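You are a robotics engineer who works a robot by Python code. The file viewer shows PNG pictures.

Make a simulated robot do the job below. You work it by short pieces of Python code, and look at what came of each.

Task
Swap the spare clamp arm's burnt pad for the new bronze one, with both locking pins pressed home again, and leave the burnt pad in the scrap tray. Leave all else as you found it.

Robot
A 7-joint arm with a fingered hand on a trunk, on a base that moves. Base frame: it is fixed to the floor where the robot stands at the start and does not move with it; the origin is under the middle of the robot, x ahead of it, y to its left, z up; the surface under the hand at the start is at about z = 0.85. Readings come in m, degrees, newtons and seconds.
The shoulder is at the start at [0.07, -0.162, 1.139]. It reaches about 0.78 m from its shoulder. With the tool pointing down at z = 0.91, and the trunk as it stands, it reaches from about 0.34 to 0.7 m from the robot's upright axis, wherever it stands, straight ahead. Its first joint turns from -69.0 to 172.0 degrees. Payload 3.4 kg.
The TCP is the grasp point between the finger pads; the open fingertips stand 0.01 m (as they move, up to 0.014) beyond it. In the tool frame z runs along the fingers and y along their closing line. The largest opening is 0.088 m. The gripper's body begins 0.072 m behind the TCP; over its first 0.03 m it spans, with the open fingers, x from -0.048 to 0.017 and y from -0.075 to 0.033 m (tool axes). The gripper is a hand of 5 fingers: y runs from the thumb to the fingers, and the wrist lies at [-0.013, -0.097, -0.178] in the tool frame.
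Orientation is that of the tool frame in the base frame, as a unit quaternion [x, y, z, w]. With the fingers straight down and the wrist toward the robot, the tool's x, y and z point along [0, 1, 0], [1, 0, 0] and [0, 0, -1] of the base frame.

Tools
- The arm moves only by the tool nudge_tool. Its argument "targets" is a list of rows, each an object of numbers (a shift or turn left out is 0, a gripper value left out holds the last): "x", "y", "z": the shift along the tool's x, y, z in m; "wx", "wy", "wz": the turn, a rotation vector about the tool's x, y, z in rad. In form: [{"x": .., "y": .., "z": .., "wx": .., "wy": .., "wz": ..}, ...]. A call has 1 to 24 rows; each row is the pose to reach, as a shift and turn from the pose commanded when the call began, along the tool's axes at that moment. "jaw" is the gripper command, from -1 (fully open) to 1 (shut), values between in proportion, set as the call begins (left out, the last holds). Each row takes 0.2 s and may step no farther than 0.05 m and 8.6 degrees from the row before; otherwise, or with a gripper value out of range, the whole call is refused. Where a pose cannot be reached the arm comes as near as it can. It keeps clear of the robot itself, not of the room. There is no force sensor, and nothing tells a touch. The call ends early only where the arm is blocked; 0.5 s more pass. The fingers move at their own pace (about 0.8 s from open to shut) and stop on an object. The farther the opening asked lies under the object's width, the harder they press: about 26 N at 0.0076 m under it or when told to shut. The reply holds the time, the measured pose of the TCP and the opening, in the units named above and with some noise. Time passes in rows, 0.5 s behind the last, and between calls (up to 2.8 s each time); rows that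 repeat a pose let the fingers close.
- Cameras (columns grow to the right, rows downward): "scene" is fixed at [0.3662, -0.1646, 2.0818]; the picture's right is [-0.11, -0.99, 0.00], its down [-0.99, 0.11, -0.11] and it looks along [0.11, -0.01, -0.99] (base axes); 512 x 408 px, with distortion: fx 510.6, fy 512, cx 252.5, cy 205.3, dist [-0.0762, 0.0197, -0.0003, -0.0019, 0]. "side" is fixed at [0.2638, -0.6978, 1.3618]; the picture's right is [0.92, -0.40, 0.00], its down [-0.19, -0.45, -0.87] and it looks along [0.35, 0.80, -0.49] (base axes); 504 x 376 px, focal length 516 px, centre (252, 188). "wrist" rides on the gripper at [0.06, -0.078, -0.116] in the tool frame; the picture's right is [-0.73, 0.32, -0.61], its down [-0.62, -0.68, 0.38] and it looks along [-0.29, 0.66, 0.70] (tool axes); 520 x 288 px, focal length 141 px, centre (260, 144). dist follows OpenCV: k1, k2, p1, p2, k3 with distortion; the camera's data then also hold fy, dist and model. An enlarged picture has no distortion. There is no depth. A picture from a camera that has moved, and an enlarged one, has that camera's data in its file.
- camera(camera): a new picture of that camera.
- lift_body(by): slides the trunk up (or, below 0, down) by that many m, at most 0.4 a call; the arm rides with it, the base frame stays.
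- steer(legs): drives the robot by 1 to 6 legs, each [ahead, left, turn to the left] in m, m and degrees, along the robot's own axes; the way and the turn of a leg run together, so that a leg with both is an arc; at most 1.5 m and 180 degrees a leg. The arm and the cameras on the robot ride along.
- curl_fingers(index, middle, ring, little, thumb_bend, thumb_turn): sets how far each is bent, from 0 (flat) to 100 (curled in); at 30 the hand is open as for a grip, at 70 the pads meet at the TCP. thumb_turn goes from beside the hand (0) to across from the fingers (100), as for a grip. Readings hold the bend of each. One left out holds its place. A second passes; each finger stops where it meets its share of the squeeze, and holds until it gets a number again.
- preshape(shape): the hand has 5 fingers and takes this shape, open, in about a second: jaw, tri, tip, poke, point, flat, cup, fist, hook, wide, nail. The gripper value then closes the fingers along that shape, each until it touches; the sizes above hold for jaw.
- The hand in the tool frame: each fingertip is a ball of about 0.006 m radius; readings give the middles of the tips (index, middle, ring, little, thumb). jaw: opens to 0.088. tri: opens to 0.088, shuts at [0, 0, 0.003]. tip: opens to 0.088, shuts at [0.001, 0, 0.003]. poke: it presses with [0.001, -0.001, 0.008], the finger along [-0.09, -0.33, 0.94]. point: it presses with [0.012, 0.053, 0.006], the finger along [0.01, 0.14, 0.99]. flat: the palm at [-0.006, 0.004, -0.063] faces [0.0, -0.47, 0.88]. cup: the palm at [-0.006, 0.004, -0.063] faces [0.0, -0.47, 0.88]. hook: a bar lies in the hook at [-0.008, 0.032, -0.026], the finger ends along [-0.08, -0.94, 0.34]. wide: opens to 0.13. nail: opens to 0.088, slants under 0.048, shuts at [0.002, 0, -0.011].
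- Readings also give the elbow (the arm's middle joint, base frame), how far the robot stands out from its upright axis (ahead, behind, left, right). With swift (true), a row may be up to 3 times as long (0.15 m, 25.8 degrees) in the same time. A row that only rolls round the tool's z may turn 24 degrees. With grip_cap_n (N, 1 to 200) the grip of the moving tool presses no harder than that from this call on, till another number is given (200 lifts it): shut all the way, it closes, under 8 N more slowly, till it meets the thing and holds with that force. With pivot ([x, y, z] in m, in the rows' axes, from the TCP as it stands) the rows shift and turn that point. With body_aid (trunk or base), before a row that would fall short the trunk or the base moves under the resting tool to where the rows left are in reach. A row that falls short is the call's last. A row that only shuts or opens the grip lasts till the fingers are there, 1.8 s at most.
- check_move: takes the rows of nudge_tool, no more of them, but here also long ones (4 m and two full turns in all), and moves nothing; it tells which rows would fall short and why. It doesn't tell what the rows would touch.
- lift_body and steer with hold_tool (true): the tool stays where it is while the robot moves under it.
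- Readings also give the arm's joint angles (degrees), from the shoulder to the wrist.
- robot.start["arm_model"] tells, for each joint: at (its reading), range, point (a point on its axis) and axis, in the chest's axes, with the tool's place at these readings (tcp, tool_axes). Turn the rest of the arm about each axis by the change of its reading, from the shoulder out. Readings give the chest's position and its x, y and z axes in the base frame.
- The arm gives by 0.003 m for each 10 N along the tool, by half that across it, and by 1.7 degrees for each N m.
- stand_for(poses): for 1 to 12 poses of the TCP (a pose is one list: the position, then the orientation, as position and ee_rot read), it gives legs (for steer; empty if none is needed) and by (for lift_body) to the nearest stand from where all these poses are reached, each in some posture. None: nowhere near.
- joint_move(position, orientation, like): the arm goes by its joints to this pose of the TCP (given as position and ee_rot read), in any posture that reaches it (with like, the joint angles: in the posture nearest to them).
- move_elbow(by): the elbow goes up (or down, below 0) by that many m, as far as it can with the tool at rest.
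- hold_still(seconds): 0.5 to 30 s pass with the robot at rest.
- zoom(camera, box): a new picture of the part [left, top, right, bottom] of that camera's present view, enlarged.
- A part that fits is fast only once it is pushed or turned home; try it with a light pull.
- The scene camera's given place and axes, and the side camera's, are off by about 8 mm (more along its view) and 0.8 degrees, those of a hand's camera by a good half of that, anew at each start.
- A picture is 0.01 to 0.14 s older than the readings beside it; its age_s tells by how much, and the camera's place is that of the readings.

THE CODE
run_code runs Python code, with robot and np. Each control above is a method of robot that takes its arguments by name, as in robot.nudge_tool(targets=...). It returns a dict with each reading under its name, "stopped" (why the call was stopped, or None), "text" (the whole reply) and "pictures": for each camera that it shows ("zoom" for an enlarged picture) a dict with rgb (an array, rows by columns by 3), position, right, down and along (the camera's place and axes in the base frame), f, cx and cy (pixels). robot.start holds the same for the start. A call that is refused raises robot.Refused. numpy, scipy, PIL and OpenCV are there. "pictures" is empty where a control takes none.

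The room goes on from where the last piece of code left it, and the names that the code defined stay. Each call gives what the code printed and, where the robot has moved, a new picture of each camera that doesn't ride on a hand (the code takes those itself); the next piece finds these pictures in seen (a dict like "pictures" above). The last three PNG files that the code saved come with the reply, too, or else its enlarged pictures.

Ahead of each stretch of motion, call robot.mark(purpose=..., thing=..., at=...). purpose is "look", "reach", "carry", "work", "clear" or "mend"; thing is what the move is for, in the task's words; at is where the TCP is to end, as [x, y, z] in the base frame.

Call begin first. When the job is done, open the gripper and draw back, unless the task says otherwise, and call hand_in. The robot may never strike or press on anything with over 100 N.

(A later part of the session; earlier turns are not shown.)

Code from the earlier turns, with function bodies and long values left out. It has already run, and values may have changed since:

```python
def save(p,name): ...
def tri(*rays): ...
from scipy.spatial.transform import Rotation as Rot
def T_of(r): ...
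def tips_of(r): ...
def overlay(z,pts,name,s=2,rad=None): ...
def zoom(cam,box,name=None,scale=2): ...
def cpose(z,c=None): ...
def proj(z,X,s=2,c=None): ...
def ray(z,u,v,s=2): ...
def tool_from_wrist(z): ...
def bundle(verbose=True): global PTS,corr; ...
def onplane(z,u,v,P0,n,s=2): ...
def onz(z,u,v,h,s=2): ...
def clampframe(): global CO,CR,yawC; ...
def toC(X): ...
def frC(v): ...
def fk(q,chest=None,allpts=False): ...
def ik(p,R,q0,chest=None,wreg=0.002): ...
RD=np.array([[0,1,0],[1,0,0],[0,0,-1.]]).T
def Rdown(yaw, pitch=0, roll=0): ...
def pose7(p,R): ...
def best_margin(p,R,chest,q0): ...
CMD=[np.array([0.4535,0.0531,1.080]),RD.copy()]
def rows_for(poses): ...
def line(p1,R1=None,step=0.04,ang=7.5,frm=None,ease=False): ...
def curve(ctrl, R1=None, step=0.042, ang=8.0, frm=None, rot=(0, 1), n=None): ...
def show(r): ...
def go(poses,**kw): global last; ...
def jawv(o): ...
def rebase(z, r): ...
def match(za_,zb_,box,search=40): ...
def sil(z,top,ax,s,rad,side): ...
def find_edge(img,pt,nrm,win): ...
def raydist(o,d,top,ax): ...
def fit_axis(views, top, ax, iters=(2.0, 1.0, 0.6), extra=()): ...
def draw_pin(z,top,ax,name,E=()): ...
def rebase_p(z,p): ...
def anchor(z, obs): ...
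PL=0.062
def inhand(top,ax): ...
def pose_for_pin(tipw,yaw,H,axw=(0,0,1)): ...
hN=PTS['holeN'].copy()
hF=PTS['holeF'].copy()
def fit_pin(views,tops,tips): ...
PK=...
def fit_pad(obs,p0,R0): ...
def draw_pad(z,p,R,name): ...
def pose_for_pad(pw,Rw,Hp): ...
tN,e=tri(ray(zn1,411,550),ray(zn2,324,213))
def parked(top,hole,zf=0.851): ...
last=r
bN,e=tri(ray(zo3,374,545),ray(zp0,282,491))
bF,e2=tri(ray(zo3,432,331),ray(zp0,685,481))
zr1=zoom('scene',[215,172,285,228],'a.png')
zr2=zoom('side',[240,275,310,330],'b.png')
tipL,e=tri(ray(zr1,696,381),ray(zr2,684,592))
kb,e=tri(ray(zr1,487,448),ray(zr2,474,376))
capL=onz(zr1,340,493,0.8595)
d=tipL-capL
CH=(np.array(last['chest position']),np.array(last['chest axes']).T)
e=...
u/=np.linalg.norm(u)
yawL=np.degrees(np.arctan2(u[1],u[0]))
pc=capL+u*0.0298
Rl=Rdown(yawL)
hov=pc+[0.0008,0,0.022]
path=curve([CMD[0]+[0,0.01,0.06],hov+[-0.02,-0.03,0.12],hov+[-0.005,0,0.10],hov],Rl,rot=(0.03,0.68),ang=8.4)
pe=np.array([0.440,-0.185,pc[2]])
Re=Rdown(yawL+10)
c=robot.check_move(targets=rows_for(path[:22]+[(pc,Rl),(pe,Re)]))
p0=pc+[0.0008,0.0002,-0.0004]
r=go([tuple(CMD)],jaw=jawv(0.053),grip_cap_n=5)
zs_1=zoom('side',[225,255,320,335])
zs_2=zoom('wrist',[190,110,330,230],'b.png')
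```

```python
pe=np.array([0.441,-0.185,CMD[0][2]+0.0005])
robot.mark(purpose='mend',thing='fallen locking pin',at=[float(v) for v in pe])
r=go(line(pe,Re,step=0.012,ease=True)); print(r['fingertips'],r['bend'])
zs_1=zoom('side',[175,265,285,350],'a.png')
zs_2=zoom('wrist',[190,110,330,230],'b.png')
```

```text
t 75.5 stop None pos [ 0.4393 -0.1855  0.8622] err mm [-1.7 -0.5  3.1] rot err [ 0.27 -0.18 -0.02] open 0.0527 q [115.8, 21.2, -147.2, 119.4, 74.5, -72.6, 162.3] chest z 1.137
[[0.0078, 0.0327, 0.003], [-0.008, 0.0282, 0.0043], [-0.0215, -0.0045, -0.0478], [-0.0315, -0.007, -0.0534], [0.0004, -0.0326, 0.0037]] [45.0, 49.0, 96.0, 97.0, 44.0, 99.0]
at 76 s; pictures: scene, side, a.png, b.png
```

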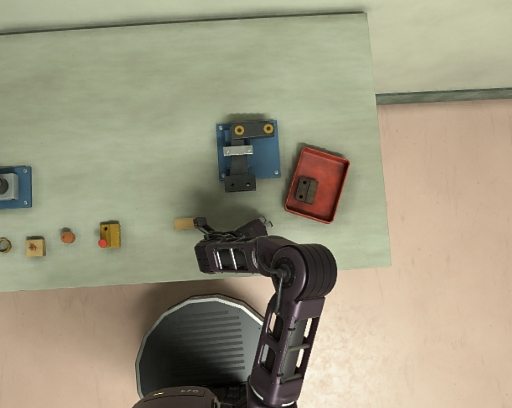

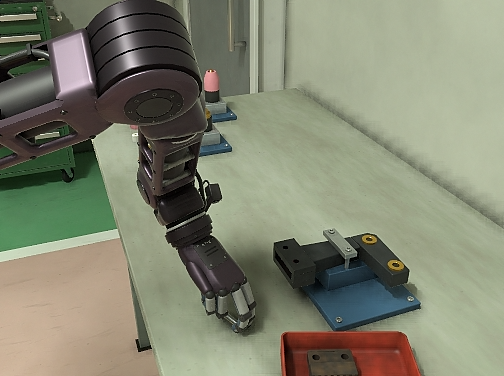

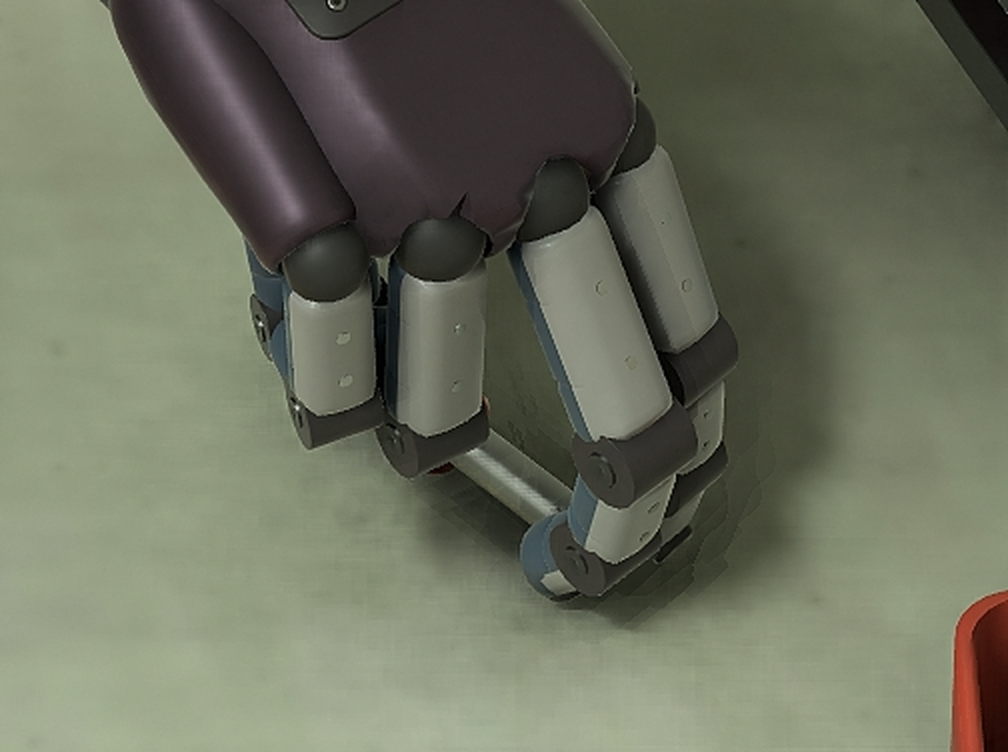

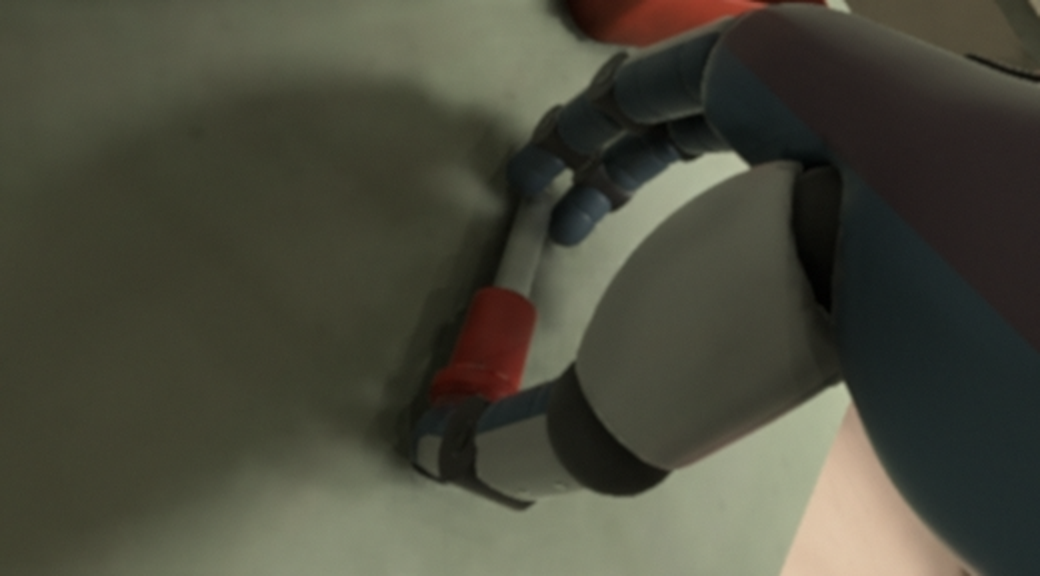

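```python
r=go([(CMD[0]-[0,0,0.0015],CMD[1])])
up=CMD[0]+[0,0,0.035]
robot.mark(purpose='clear',thing='fallen locking pin',at=[float(v) for v in up])
r=go([tuple(CMD),tuple(CMD)]+line(up,step=0.02,ease=True),jaw=jawv(0.072))
a0=np.array([0,0.02,-1]); a0/=np.linalg.norm(a0)
H0=(np.array([0.0,0.0008,0.003])-a0*0.048,a0)
top,ax=parked(tN,hN); axg=ax*0.7+np.array([0,0,.3])
pg,Rg=pose_for_pin(top-axg/np.linalg.norm(axg)*PL,30,H0,axg); pg+=[0.0006,-0.0003,-0.0005]; print(pg)
hov=pg+ax*0.028
path=curve([up+[0.01,0.02,0.09],up+[0.03,0.16,0.10],hov+[0.01,-0.05,0.08],hov+ax*0.05,hov],Rg,step=0.047,ang=8.4,rot=(0,0.9))
print(len(path)); c=robot.check_move(targets=rows_for(path+[(pg,Rg)])); print(c['text']); assert 'every row' in c['text']
robot.mark(purpose='reach',thing='left locking pin',at=[float(v) for v in pg])
r=go(path,jaw=jawv(0.038),grip_cap_n=16)
zo1=zoom('side',[140,145,224,220]); overlay(zo1,list(tips_of(r)[[0,1,4]])+[tN],'a.png',2,0.006)
zo2=zoom('wrist',[200,140,310,208]); overlay(zo2,list(tips_of(r)[[0,1,4]])+[tN],'b.png',2,0.006)
zo4=zoom('scene',[215,200,285,256],'c.png')
```

```text
t 76.0 stop None pos [ 0.4395 -0.1843  0.8606] err mm [-1.5  0.7  3. ] rot err [ 0.18 -0.31 -0.02] open 0.0527 q [115.6, 21.2, -147.2, 119.3, 74.4, -72.7, 162.3] chest z 1.137
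t 78.0 stop None pos [ 0.44   -0.1845  0.8944] err mm [-1.   0.5  1.8] rot err [ 0.27 -0.18 -0.02] open 0.0735 q [120.9, 23.0, -145.5, 121.3, 78.4, -74.4, 158.6] chest z 1.137
[0.443  0.1555 0.9006]
18
every row is in reach
fingertips at the last pose, as now bent (base frame): [[0.476, 0.183, 0.903], [0.483, 0.17, 0.902], [0.447, 0.131, 0.948], [0.451, 0.121, 0.952], [0.406, 0.135, 0.897]]
t 82.2 stop None pos [0.4425 0.1535 0.9308] err mm [-0.3  0.7  2.4] rot err [ 0.07 -0.01  0.01] open 0.0385 q [109.2, 2.3, -117.3, 108.9, 53.1, -51.5, 98.5] chest z 1.1398
at 82 s; pictures: scene, side, a.png, b.png, c.png
```

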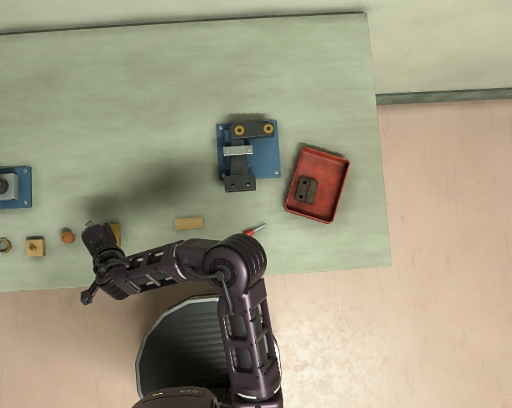

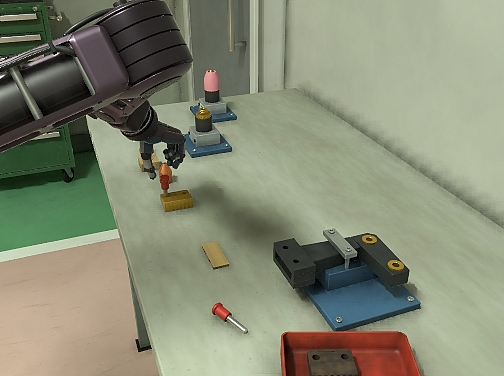

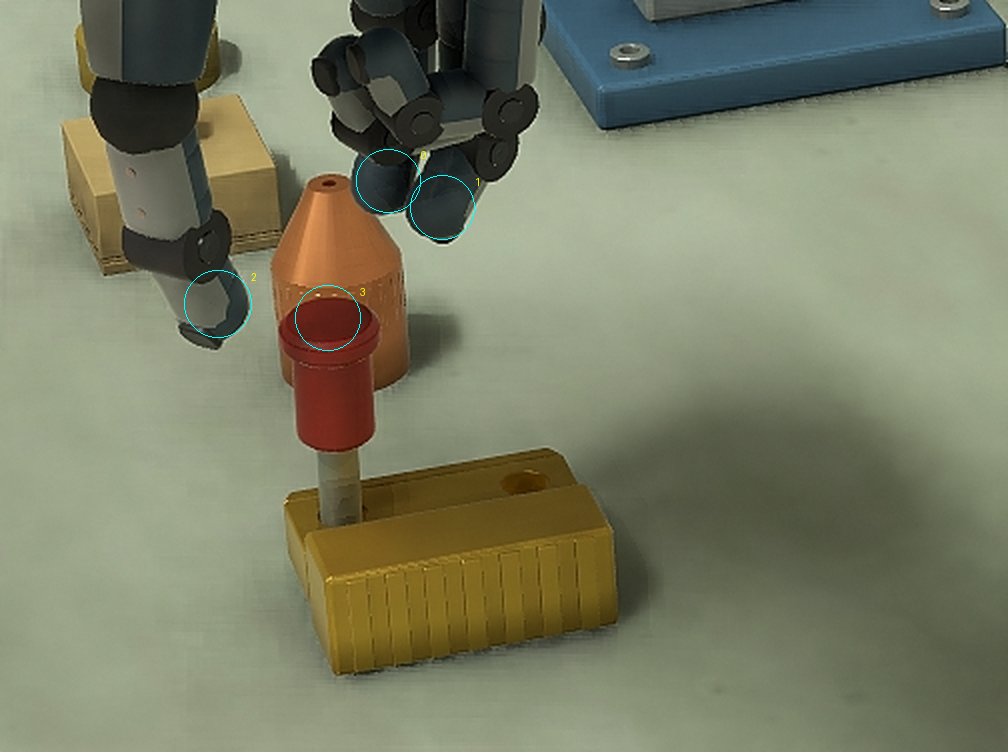

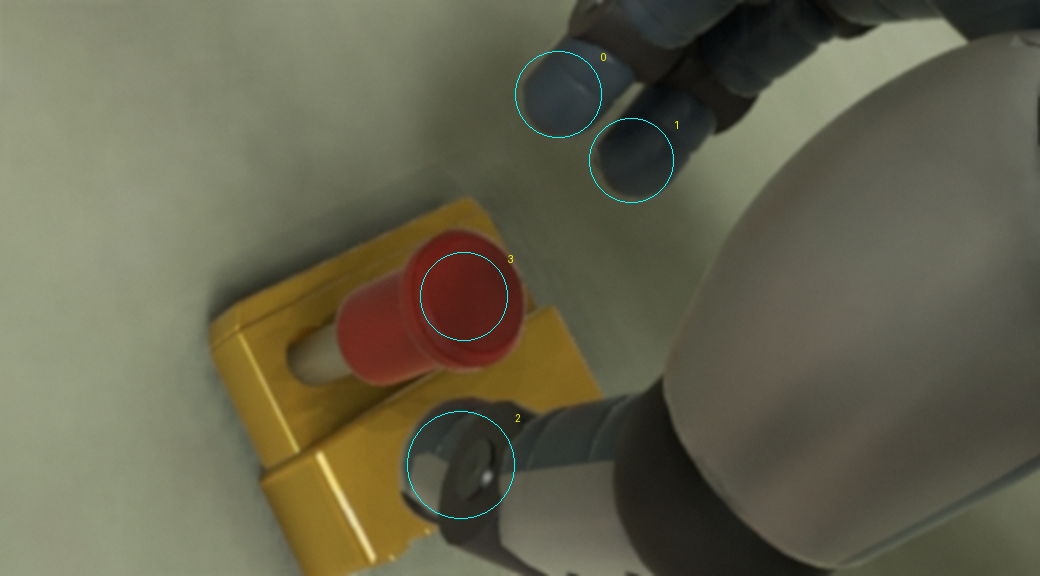

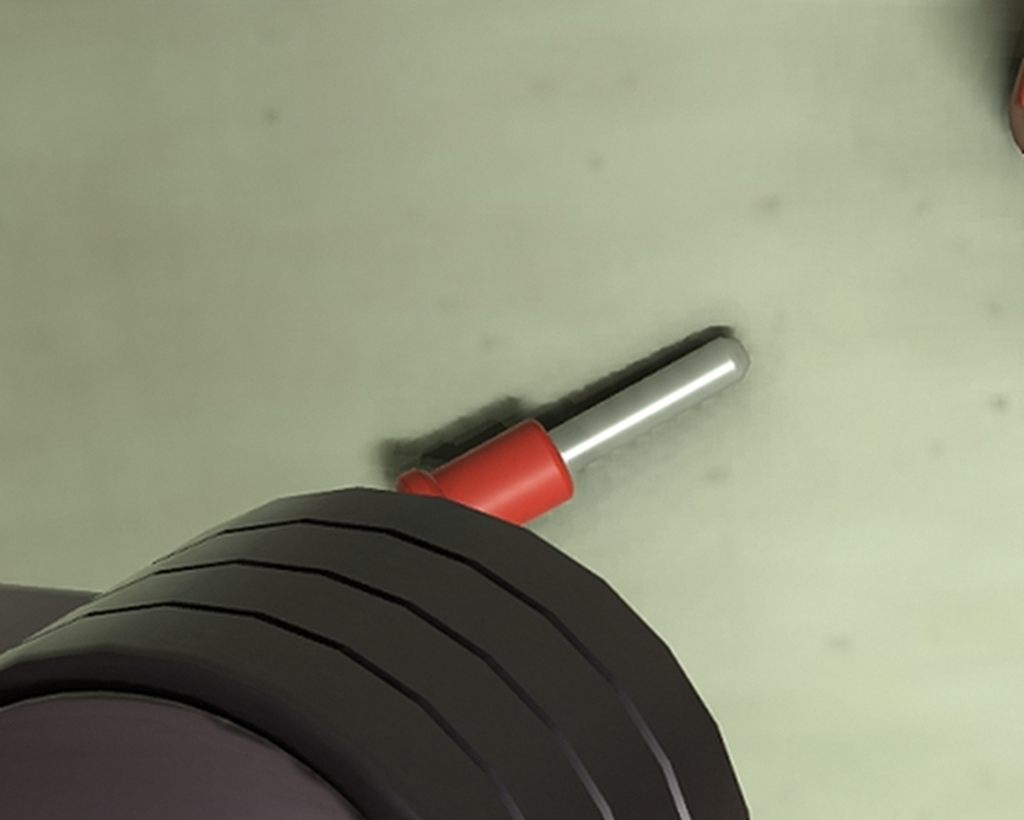

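```python
r=go(line(pg,step=0.016,ease=True))
r=robot.curl_fingers(index=67,middle=67,thumb_bend=70); last=r; show(r); print(r['fingertips'],r['bend'],r['shape'])
def circ(r):
    f=np.array(r['fingertips'])[[0,1,4],:2]*1000
    A=2*(f[1:]-f[0]); b=(f[1:]**2).sum(1)-(f[0]**2).sum(); c=np.linalg.solve(A,b); print('grip centre',c.round(1),'R',np.linalg.norm(f[0]-c).round(1))
circ(r)
zo1=zoom('side',[140,150,214,220],'a.png')
zo2=zoom('wrist',[200,140,310,208],'b.png')
```

```text
t 83.2 stop None pos [0.4442 0.1553 0.9019] err mm [ 1.2 -0.2  1.3] rot err [-0.09 -0.05  0.  ] open 0.0385 q [103.1, 2.3, -116.5, 107.3, 48.4, -54.0, 97.9] chest z 1.1378
t 85.2 stop None pos [0.4423 0.155  0.9018] err mm [-0.7 -0.5  1.2] rot err [ 0.07 -0.01  0.01] open 0.0069 q [103.0, 2.4, -116.5, 107.4, 48.3, -54.0, 98.0] chest z 1.1379
[[0.0051, 0.013, 0.0037], [-0.0097, 0.0131, 0.0041], [-0.0205, -0.0062, -0.0467], [-0.0311, -0.0067, -0.0521], [-0.0025, -0.0085, 0.0026]] [63.0, 63.0, 95.0, 97.0, 70.0, 100.0] fingers
grip centre [-2.4  3.5] R 12.0
at 85 s; pictures: scene, side, a.png, b.png
```

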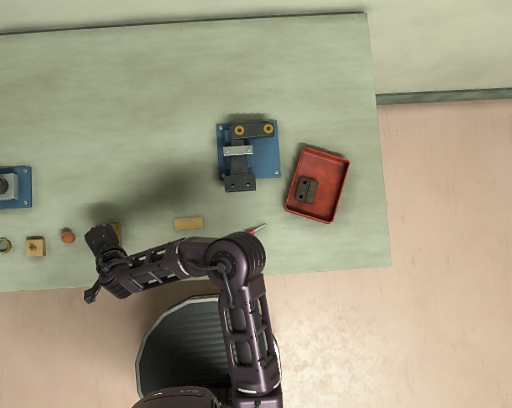

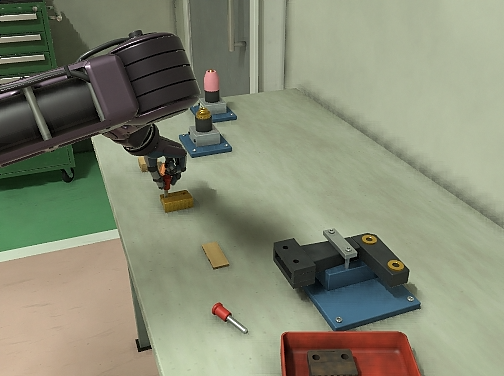

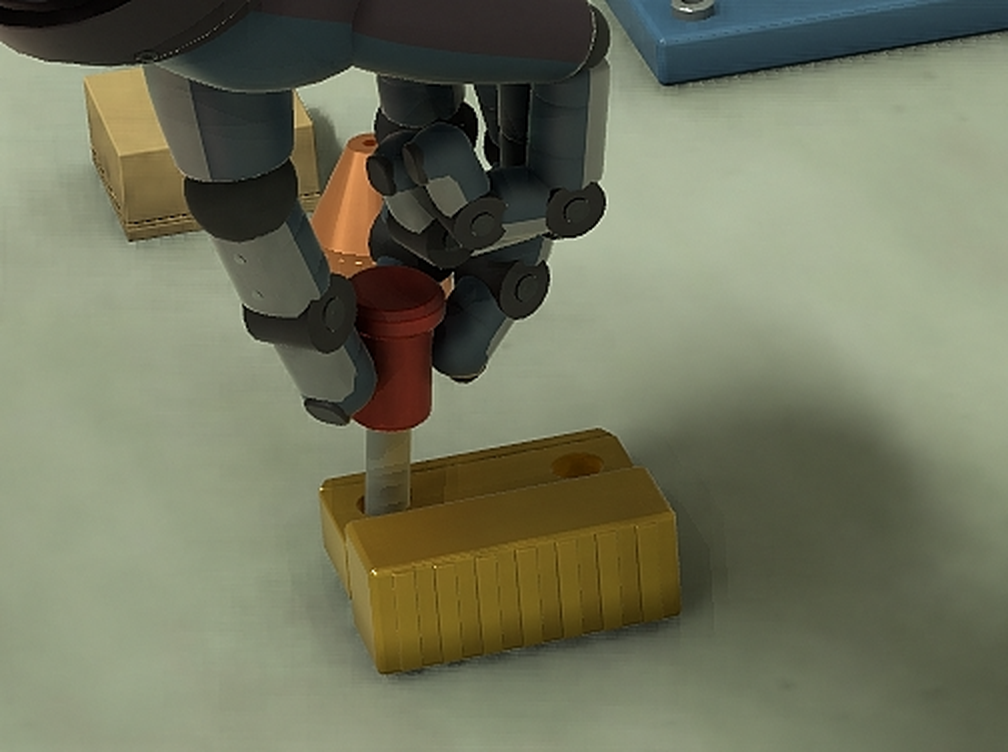

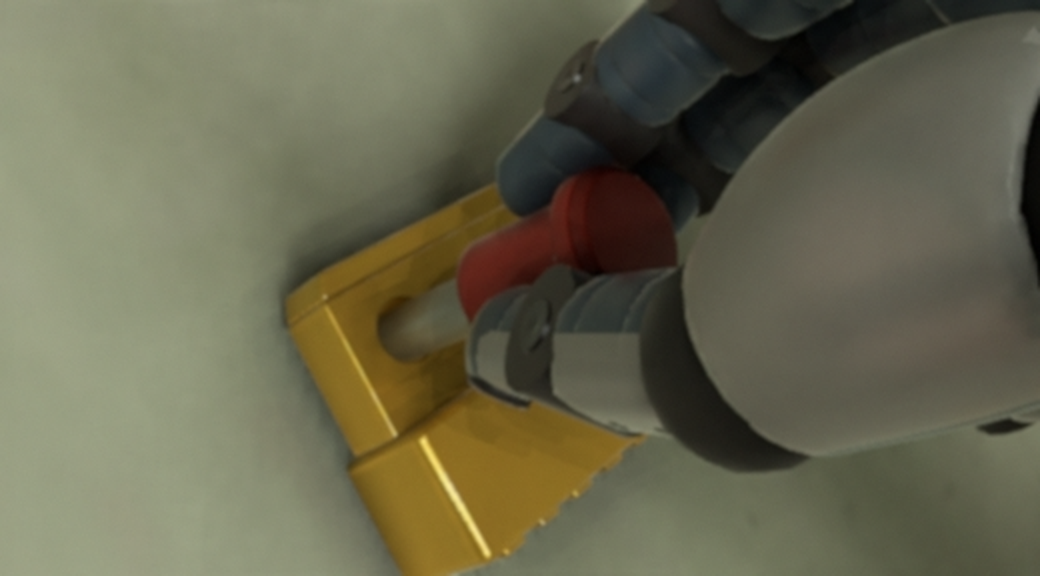

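```python
g=CMD[0].copy()
robot.mark(purpose='carry',thing='left locking pin',at=[0.51,-0.313,0.905])
r=go([(g+[0,0,dz],CMD[1]) for dz in (0.004,0.011,0.02,0.03)]); print(r['fingertips'],r['bend']); circ(r)
zp1=zoom('side',[140,145,224,220],'a.png')
zp2=zoom('wrist',[200,140,310,208],'b.png')
print(proj(zp1,hN),proj(zp1,hF),proj(zp2,hN),proj(zp2,hF))
```

```text
t 86.5 stop None pos [0.4433 0.1552 0.9329] err mm [ 0.3 -0.3  2.3] rot err [ 0.07 -0.01  0.01] open 0.006 q [106.7, 3.6, -114.0, 108.6, 53.4, -54.5, 95.3] chest z 1.1378
[[0.0037, 0.0127, 0.0028], [-0.0092, 0.0132, 0.0046], [-0.0205, -0.0062, -0.0467], [-0.0311, -0.0067, -0.0521], [-0.0019, -0.0081, 0.0039]] [64.0, 63.0, 95.0, 97.0, 70.0, 100.0]
grip centre [-3.1  3.4] R 11.5
[342.5235 513.5742] [524.2283 481.7571] [302.3409 369.2748] [459.0945 284.6316]
at 86 s; pictures: scene, side, a.png, b.png
```

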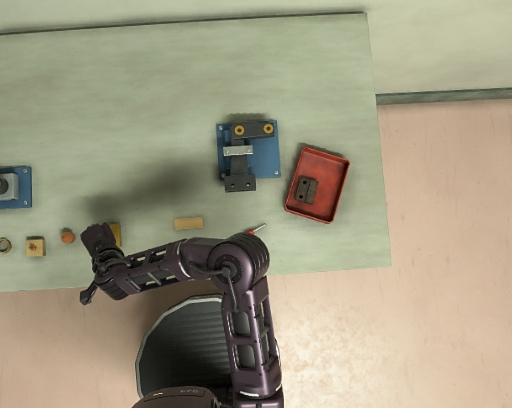

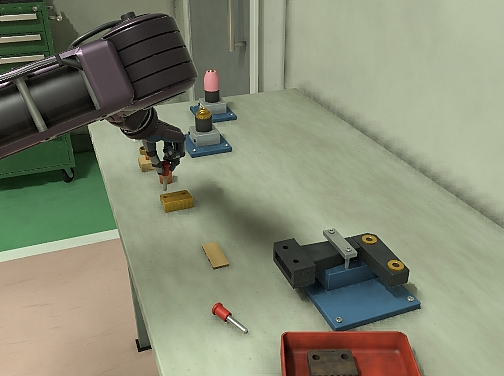

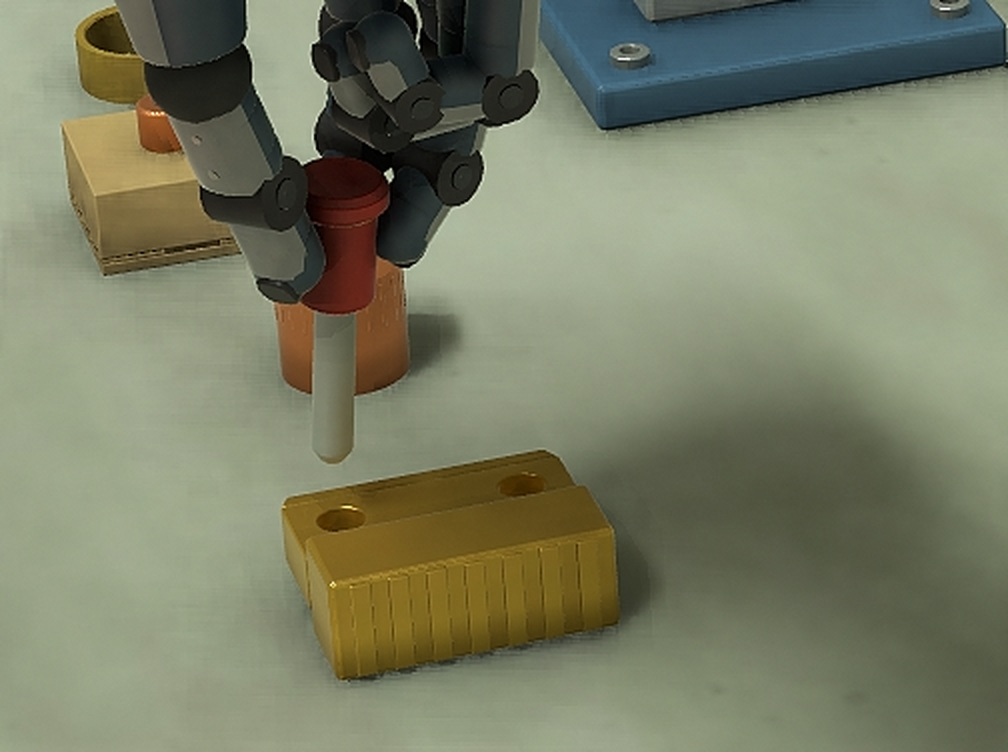

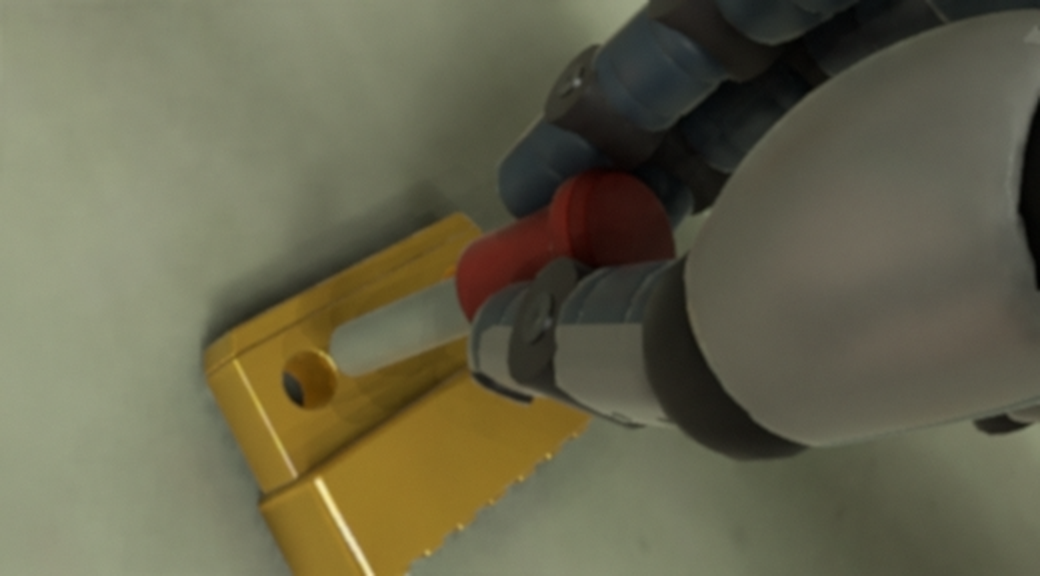

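```python
zp2['position']=np.array(zp2['position'])+np.array([-0.3,0.6,-1.6])/1000
V=[(zp1,[(.032,.056,.004,(-1,1))]),(zp2,[(.040,.056,.004,(-1,1))])]
top,ax,E=fit_pin(V,[(zp1,341,180),(zp2,630,226)],[(zp1,333,458),(zp2,340,354)])
H=inhand(top,ax); print(H); assert 0.047<H[0][2]<0.055
p,R=pose_for_pin(bN+[0,0,0.010],15,H)
path=curve([CMD[0]+[0.0,-0.03,0.03],CMD[0]+[0.02,-0.2,0.04],p+[-0.03,0.08,0.07],p+[0,0,0.07],p],R,step=0.036)
print(len(path),[q.round(3) for q,_ in path]); c=robot.check_move(targets=rows_for(path+[(p-[0,0,.025],R)])); print(c['text']); assert 'every row' in c['text']
r=go(path); print(r['fingertips']); circ(r)
zq1_=zoom('side',[280,296,376,376],'a.png')
zq2_=zoom('wrist',[200,140,310,208],'b.png')
zq3_=zoom('scene',[85,212,135,258],'c.png')
print(proj(zq1_,bN),proj(zq1_,bF),proj(zq2_,bN),proj(zq2_,bF))
```

```text
tri [0.4482 0.1549 0.9409] [0.4424 0.1601 0.8795] 61.8 [0.54 0.26]
top [0.447  0.154  0.9409] tilt xy deg [ 4.34 -5.67] tip [0.4423 0.1601 0.8793] med res mm 0.073
axial 0.16663244423346163 0.4320279925898937
 top [0.447  0.1539 0.9411] tip [0.4423 0.16   0.8796]
(array([ 0.0014, -0.0013,  0.0511]), array([-0.0673,  0.0745, -0.9949]))
19 [array([0.443, 0.146, 0.937]), array([0.445, 0.13 , 0.943]), array([0.446, 0.11 , 0.949]), array([0.449, 0.085, 0.954]), array([0.452, 0.058, 0.959]), array([0.455, 0.028, 0.964]), array([ 0.458, -0.004,  0.968]), array([ 0.462, -0.038,  0.972]), array([ 0.466, -0.073,  0.976]), array([ 0.471, -0.107,  0.98 ]), array([ 0.476, -0.142,  0.983]), array([ 0.481, -0.176,  0.985]), array([ 0.486, -0.208,  0.985]), array([ 0.491, -0.238,  0.984]), array([ 0.497, -0.265,  0.98 ]), array([ 0.502, -0.288,  0.972]), array([ 0.506, -0.304,  0.959]), array([ 0.508, -0.31 ,  0.943]), array([ 0.508, -0.311,  0.931])]
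every row is in reach
fingertips at the last pose, as now bent (base frame): [[0.518, -0.304, 0.904], [0.522, -0.317, 0.904], [0.503, -0.331, 0.954], [0.504, -0.341, 0.961], [0.5, -0.315, 0.903]]
t 91.4 stop None pos [ 0.5082 -0.3111  0.9322] err mm [-0.2  0.   1. ] rot err [0.34 0.09 0.15] open 0.0057 q [111.1, 74.8, -122.4, 109.5, 68.2, -40.1, 29.4] chest z 1.1416
[[0.0037, 0.0127, 0.0028], [-0.0092, 0.0132, 0.0046], [-0.0205, -0.0062, -0.0467], [-0.0311, -0.0067, -0.0521], [-0.0019, -0.0083, 0.0028]]
grip centre [-3.1  3.3] R 11.6
[392.4222 576.599 ] [663.3409 569.8539] [303.2127 361.4457] [458.7425 291.3275]
at 91 s; pictures: scene, side, a.png, b.png, c.png
```

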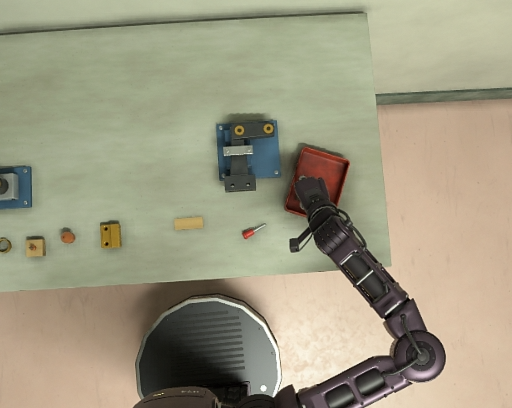

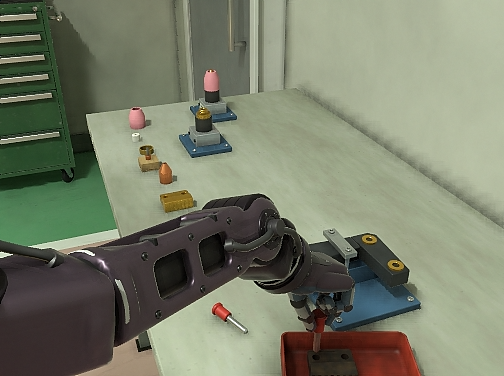

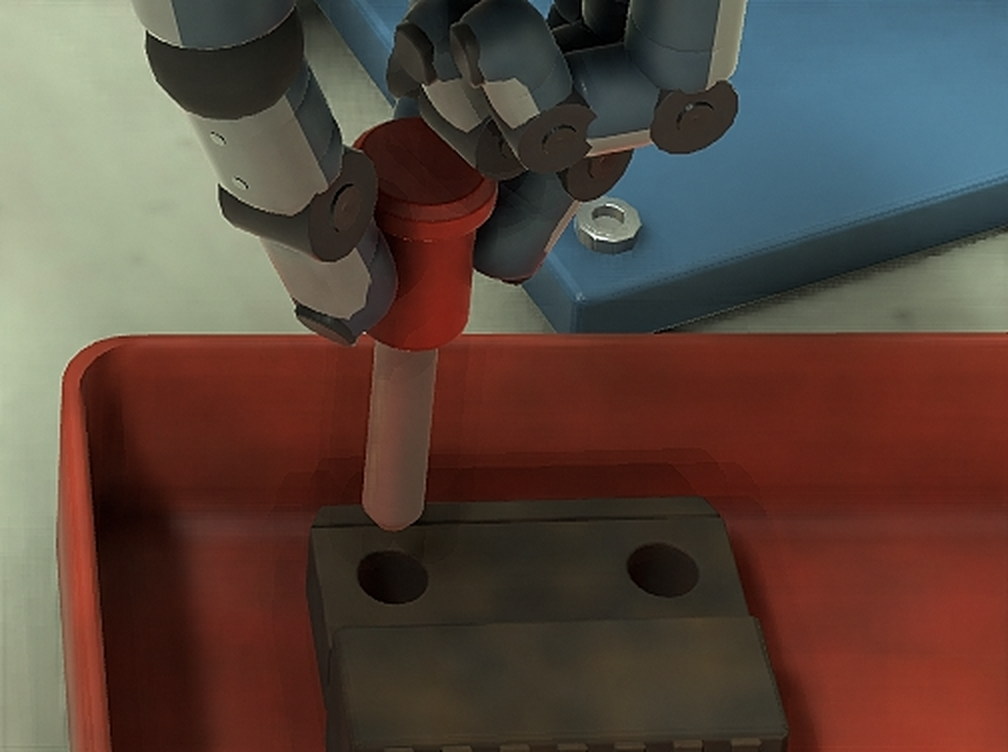

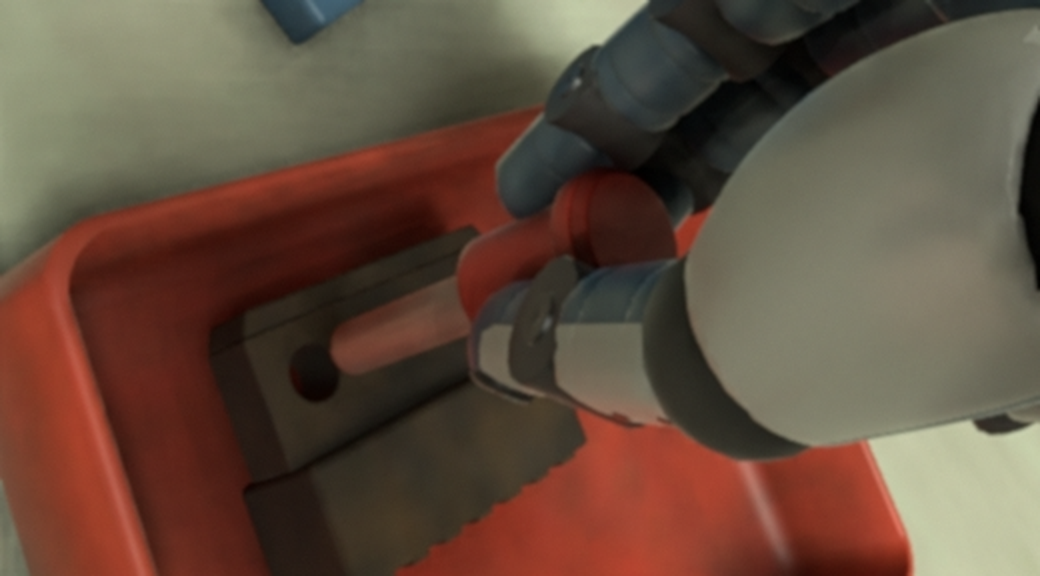

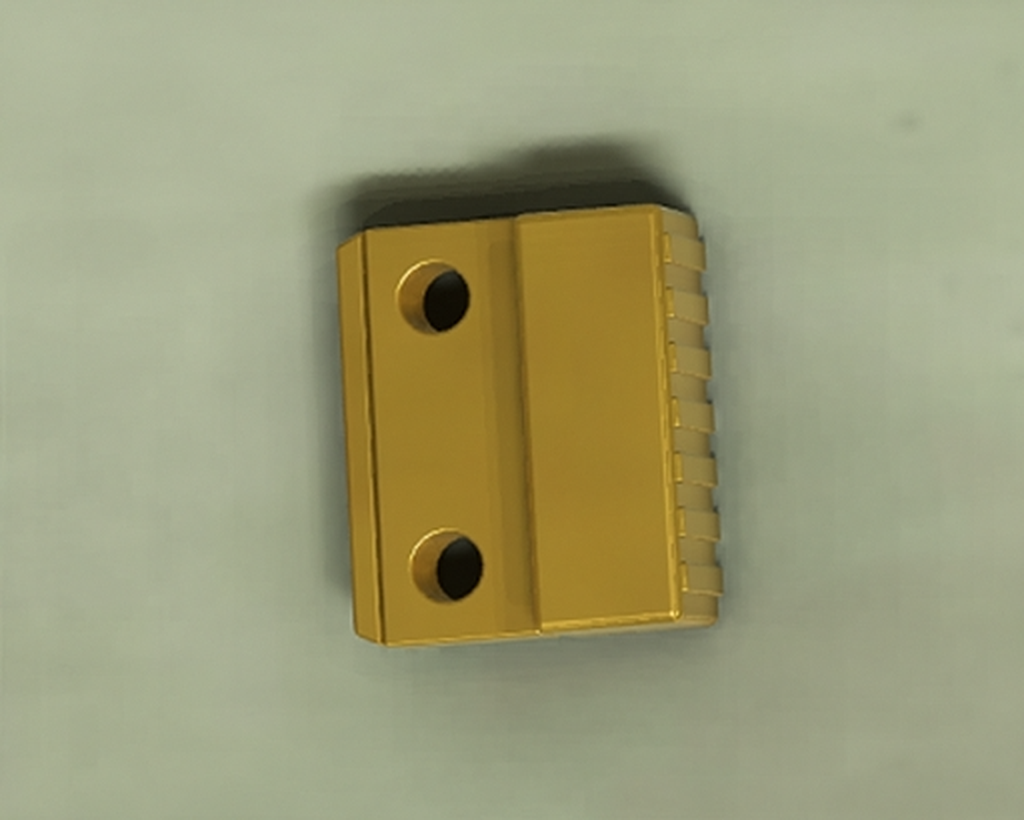

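```python
def pad_from_holes(hL_,hR_):
    ey=(hL_-hR_)*[1,1,0]; yaw=np.arctan2(-ey[0],ey[1]); R=Rot.from_euler('z',yaw).as_matrix()
    return (hL_+hR_)/2-R@np.array([12.8,0,6])/1000,R
bp,bR=pad_from_holes(bN,bF)
W=lambda k,p,R: p+R@np.array(PK[k])/1000
print({k:proj(zq2_,W(k,bp,bR)).round() for k in ('fRt','bLt','tLt','bLb','eRt')})
anchor(zq2_,[(bN,315,373),(W('fRt',bp,bR),585,440),(W('tLt',bp,bR),243,339)])
V=[(zq1_,[(.032,.056,.004,(-1,1))]),(zq2_,[(.040,.056,.004,(-1,1))])]
top,ax,E=fit_pin(V,[(zq1_,424,162),(zq2_,630,228)],[(zq1_,392,520),(zq2_,341,353)])
draw_pin(zq1_,top,ax,'c.png',E)
off=(top-ax*PL-bN)*1000; print('tip-hole',off)
H=inhand(top,ax); print(H); assert np.linalg.norm(off[:2])<3.5 and 7<off[2]<13 and np.linalg.norm(ax[:2])<0.05
p1,R1=pose_for_pin(bN+[0,0,0.004],15,H); p2,_=pose_for_pin(bN+[0,0,-0.0154],15,H)
r=go([(p1,R1)]+line(p2,R1,step=0.005,frm=(p1,R1))); circ(r)
zg1=zoom('side',[280,296,376,376],'a.png')
zg2=zoom('wrist',[200,140,310,208],'b.png')
print(proj(zg1,bN),proj(zg1,bF),proj(zg1,bN+[0,0,PL-0.0154]))
```

```text
{'fRt': array([573., 431.]), 'bLt': array([298., 459.]), 'tLt': array([234., 330.]), 'bLb': array([233., 480.]), 'eRt': array([457., 219.])}
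anchor [ 0.699   1.9381 -1.6773] [-0.6 -0.9 -0.7  0.2  0.9  0.5  0.5  1.3 -1.1]
tri [ 0.5121 -0.311   0.9414] [ 0.5113 -0.3113  0.8794] 62.1 [0.41 0.05]
top [ 0.5112 -0.3116  0.9414] tilt xy deg [-0.03 -0.49] tip [ 0.5112 -0.3111  0.8794] med res mm 0.036
axial 0.38175504419681766 -0.11805702917369598
 top [ 0.5112 -0.3116  0.9416] tip [ 0.5112 -0.3111  0.8796]
tip-hole [-0.0945  1.3283  9.371 ]
(array([ 0.0027, -0.0011,  0.0517]), array([-0.0754,  0.0718, -0.9946]))
t 92.8 stop None pos [ 0.5075 -0.3135  0.9087] err mm [-1.  -1.5  2.2] rot err [0.23 0.23 0.14] open 0.0057 q [107.1, 74.0, -122.9, 108.6, 63.7, -36.9, 32.4] chest z 1.1416
grip centre [-3.1  3.3] R 11.6
[392.4222 576.599 ] [663.3409 569.8539] [414.0512 314.3977]
at 93 s; pictures: scene, side, c.png, a.png, b.png
```

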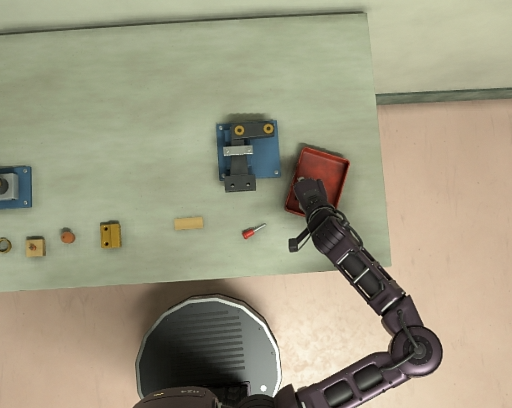

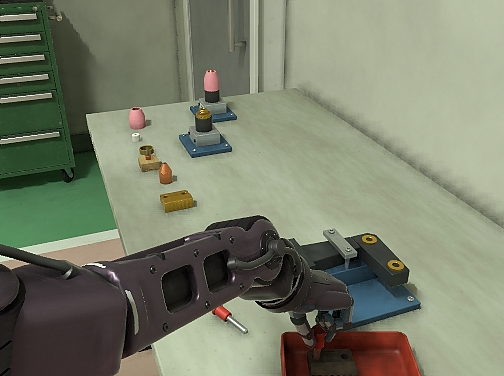

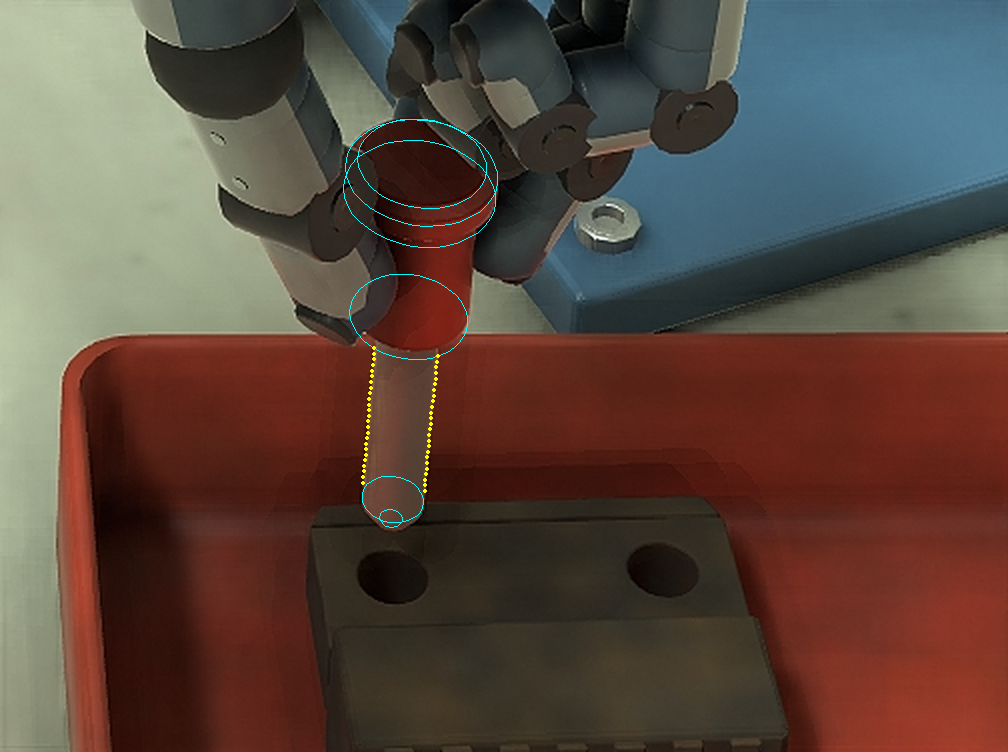

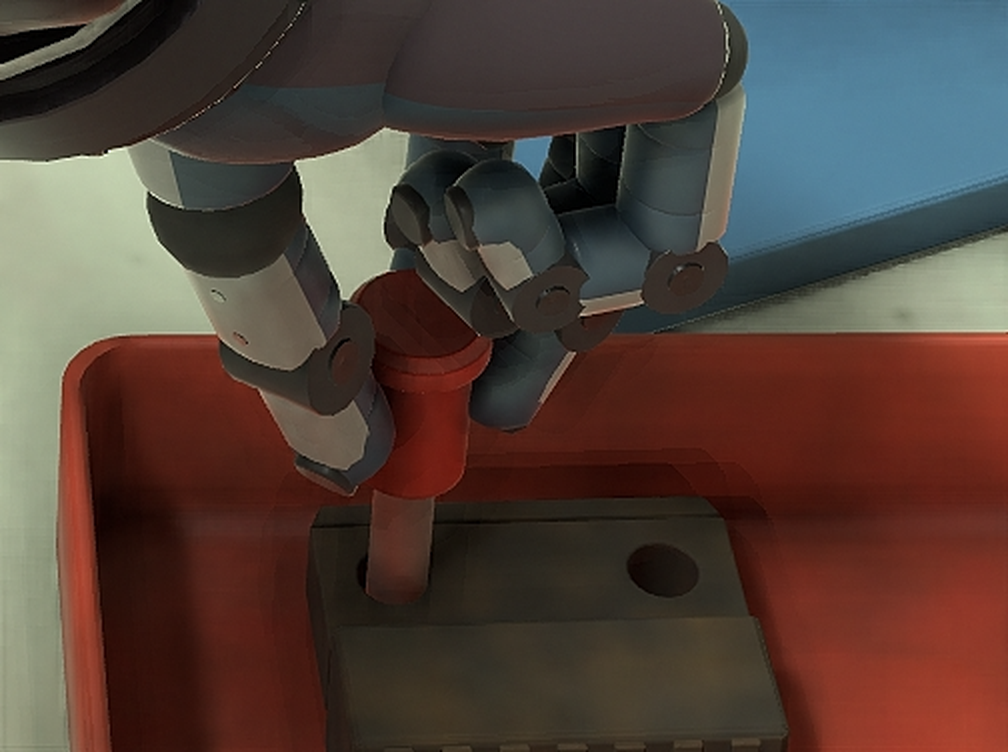

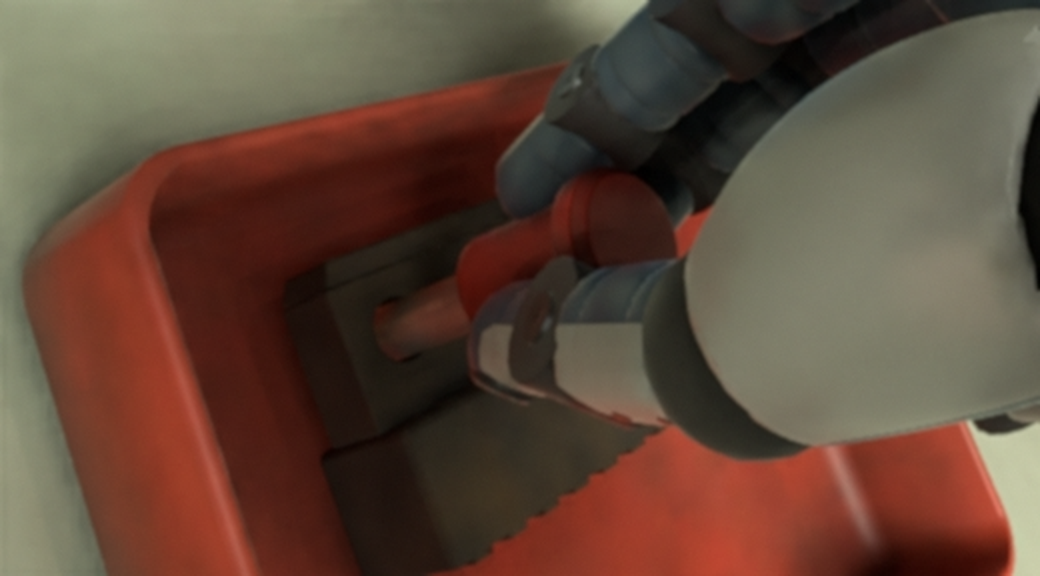

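```python
zq4=zoom('side',[150,175,204,218])
hF2=onz(zq3_,434,297,hF[2]); hN2=onz(zq3_,446,566,hN[2]); print(hF2,hN2,proj(zq4,hF2),proj(zq4,hN2))
np_,nR=pad_from_holes(hN2,hF2); yawN=Rot.from_matrix(nR).as_euler('ZYX',degrees=True)[0]; print(np_,yawN)
draw_pad(zq4,np_,nR,'c.png')
pg=np_+nR@np.array([-0.0052,0,0])+[0.0005,-0.0003,0.003-0.002]; Rg=Rdown(yawN-90)
up=CMD[0]+[0,0,0.03]
hov=pg+[0,0,0.03]
path=curve([up+[0,0.01,0.06],up+[-0.04,0.2,0.07],hov+[0.0,-0.06,0.09],hov+[0,0,0.05],hov],Rg,step=0.047,frm=(up,CMD[1]))
print(len(path),[q.round(3) for q,_ in path]); c=robot.check_move(targets=rows_for([(up,CMD[1])]+path+[(pg,Rg)])); print(c['text']); assert 'every row' in c['text']
robot.mark(purpose='clear',thing='left locking pin',at=[float(v) for v in up])
r=go([tuple(CMD),tuple(CMD)]+line(up,step=0.015),jaw=jawv(0.04)); print(r['shape'],r['fingertips'])
robot.mark(purpose='reach',thing='new bronze pad',at=[float(v) for v in pg])
r=go(path,jaw=jawv(0.074),grip_cap_n=200); print(r['shape'],r['fingertips'])
zo1=zoom('side',[125,150,224,225]); overlay(zo1,list(tips_of(r)[[0,1,4]])+[hN2,hF2],'a.png',2,0.006)
zo2=zoom('wrist',[190,110,330,230]); overlay(zo2,list(tips_of(r)[[0,1,4]])+[hN2,hF2],'b.png',2,0.005)
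```

```text
[0.4787 0.1581 0.8669] [0.4427 0.1588 0.867 ] [622.6914 320.4707] [307.1549 379.7612]
[0.4604 0.1457 0.8609] 88.90377240347232
15 [array([ 0.508, -0.305,  0.951]), array([ 0.504, -0.286,  0.964]), array([ 0.5  , -0.258,  0.974]), array([ 0.495, -0.224,  0.981]), array([ 0.489, -0.185,  0.985]), array([ 0.483, -0.143,  0.987]), array([ 0.478, -0.099,  0.986]), array([ 0.474, -0.055,  0.983]), array([ 0.47 , -0.012,  0.977]), array([0.466, 0.03 , 0.969]), array([0.464, 0.068, 0.958]), array([0.462, 0.1  , 0.945]), array([0.461, 0.125, 0.927]), array([0.461, 0.137, 0.908]), array([0.461, 0.14 , 0.892])]
every row is in reach
fingertips at the last pose, as now bent (base frame): [[0.472, 0.144, 0.86], [0.473, 0.131, 0.859], [0.454, 0.119, 0.91], [0.453, 0.109, 0.916], [0.452, 0.138, 0.861]]
t 95.0 stop None pos [ 0.5072 -0.312   0.9388] err mm [-1.3 -0.   2.3] rot err [0.16 0.14 0.14] open 0.0404 q [110.7, 75.1, -120.7, 109.6, 68.9, -41.7, 28.4] chest z 1.1416
tri [[0.0076, 0.0258, 0.0032], [-0.0082, 0.0257, 0.0034], [-0.0205, -0.0062, -0.0467], [-0.0311, -0.0067, -0.0521], [0.0, -0.0272, 0.001]]
t 99.1 stop None pos [0.4602 0.1411 0.8934] err mm [-0.7  0.9  1.5] rot err [0.08 0.08 0.12] open 0.0733 q [95.5, -3.2, -109.4, 98.0, 56.1, -80.1, 110.7] chest z 1.1411
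tri [[0.0064, 0.0423, 0.0032], [-0.0073, 0.0435, 0.0032], [-0.0205, -0.0062, -0.0467], [-0.0311, -0.0067, -0.0521], [0.0005, -0.0438, 0.0028]]
at 99 s; pictures: scene, side, c.png, a.png, b.png
```

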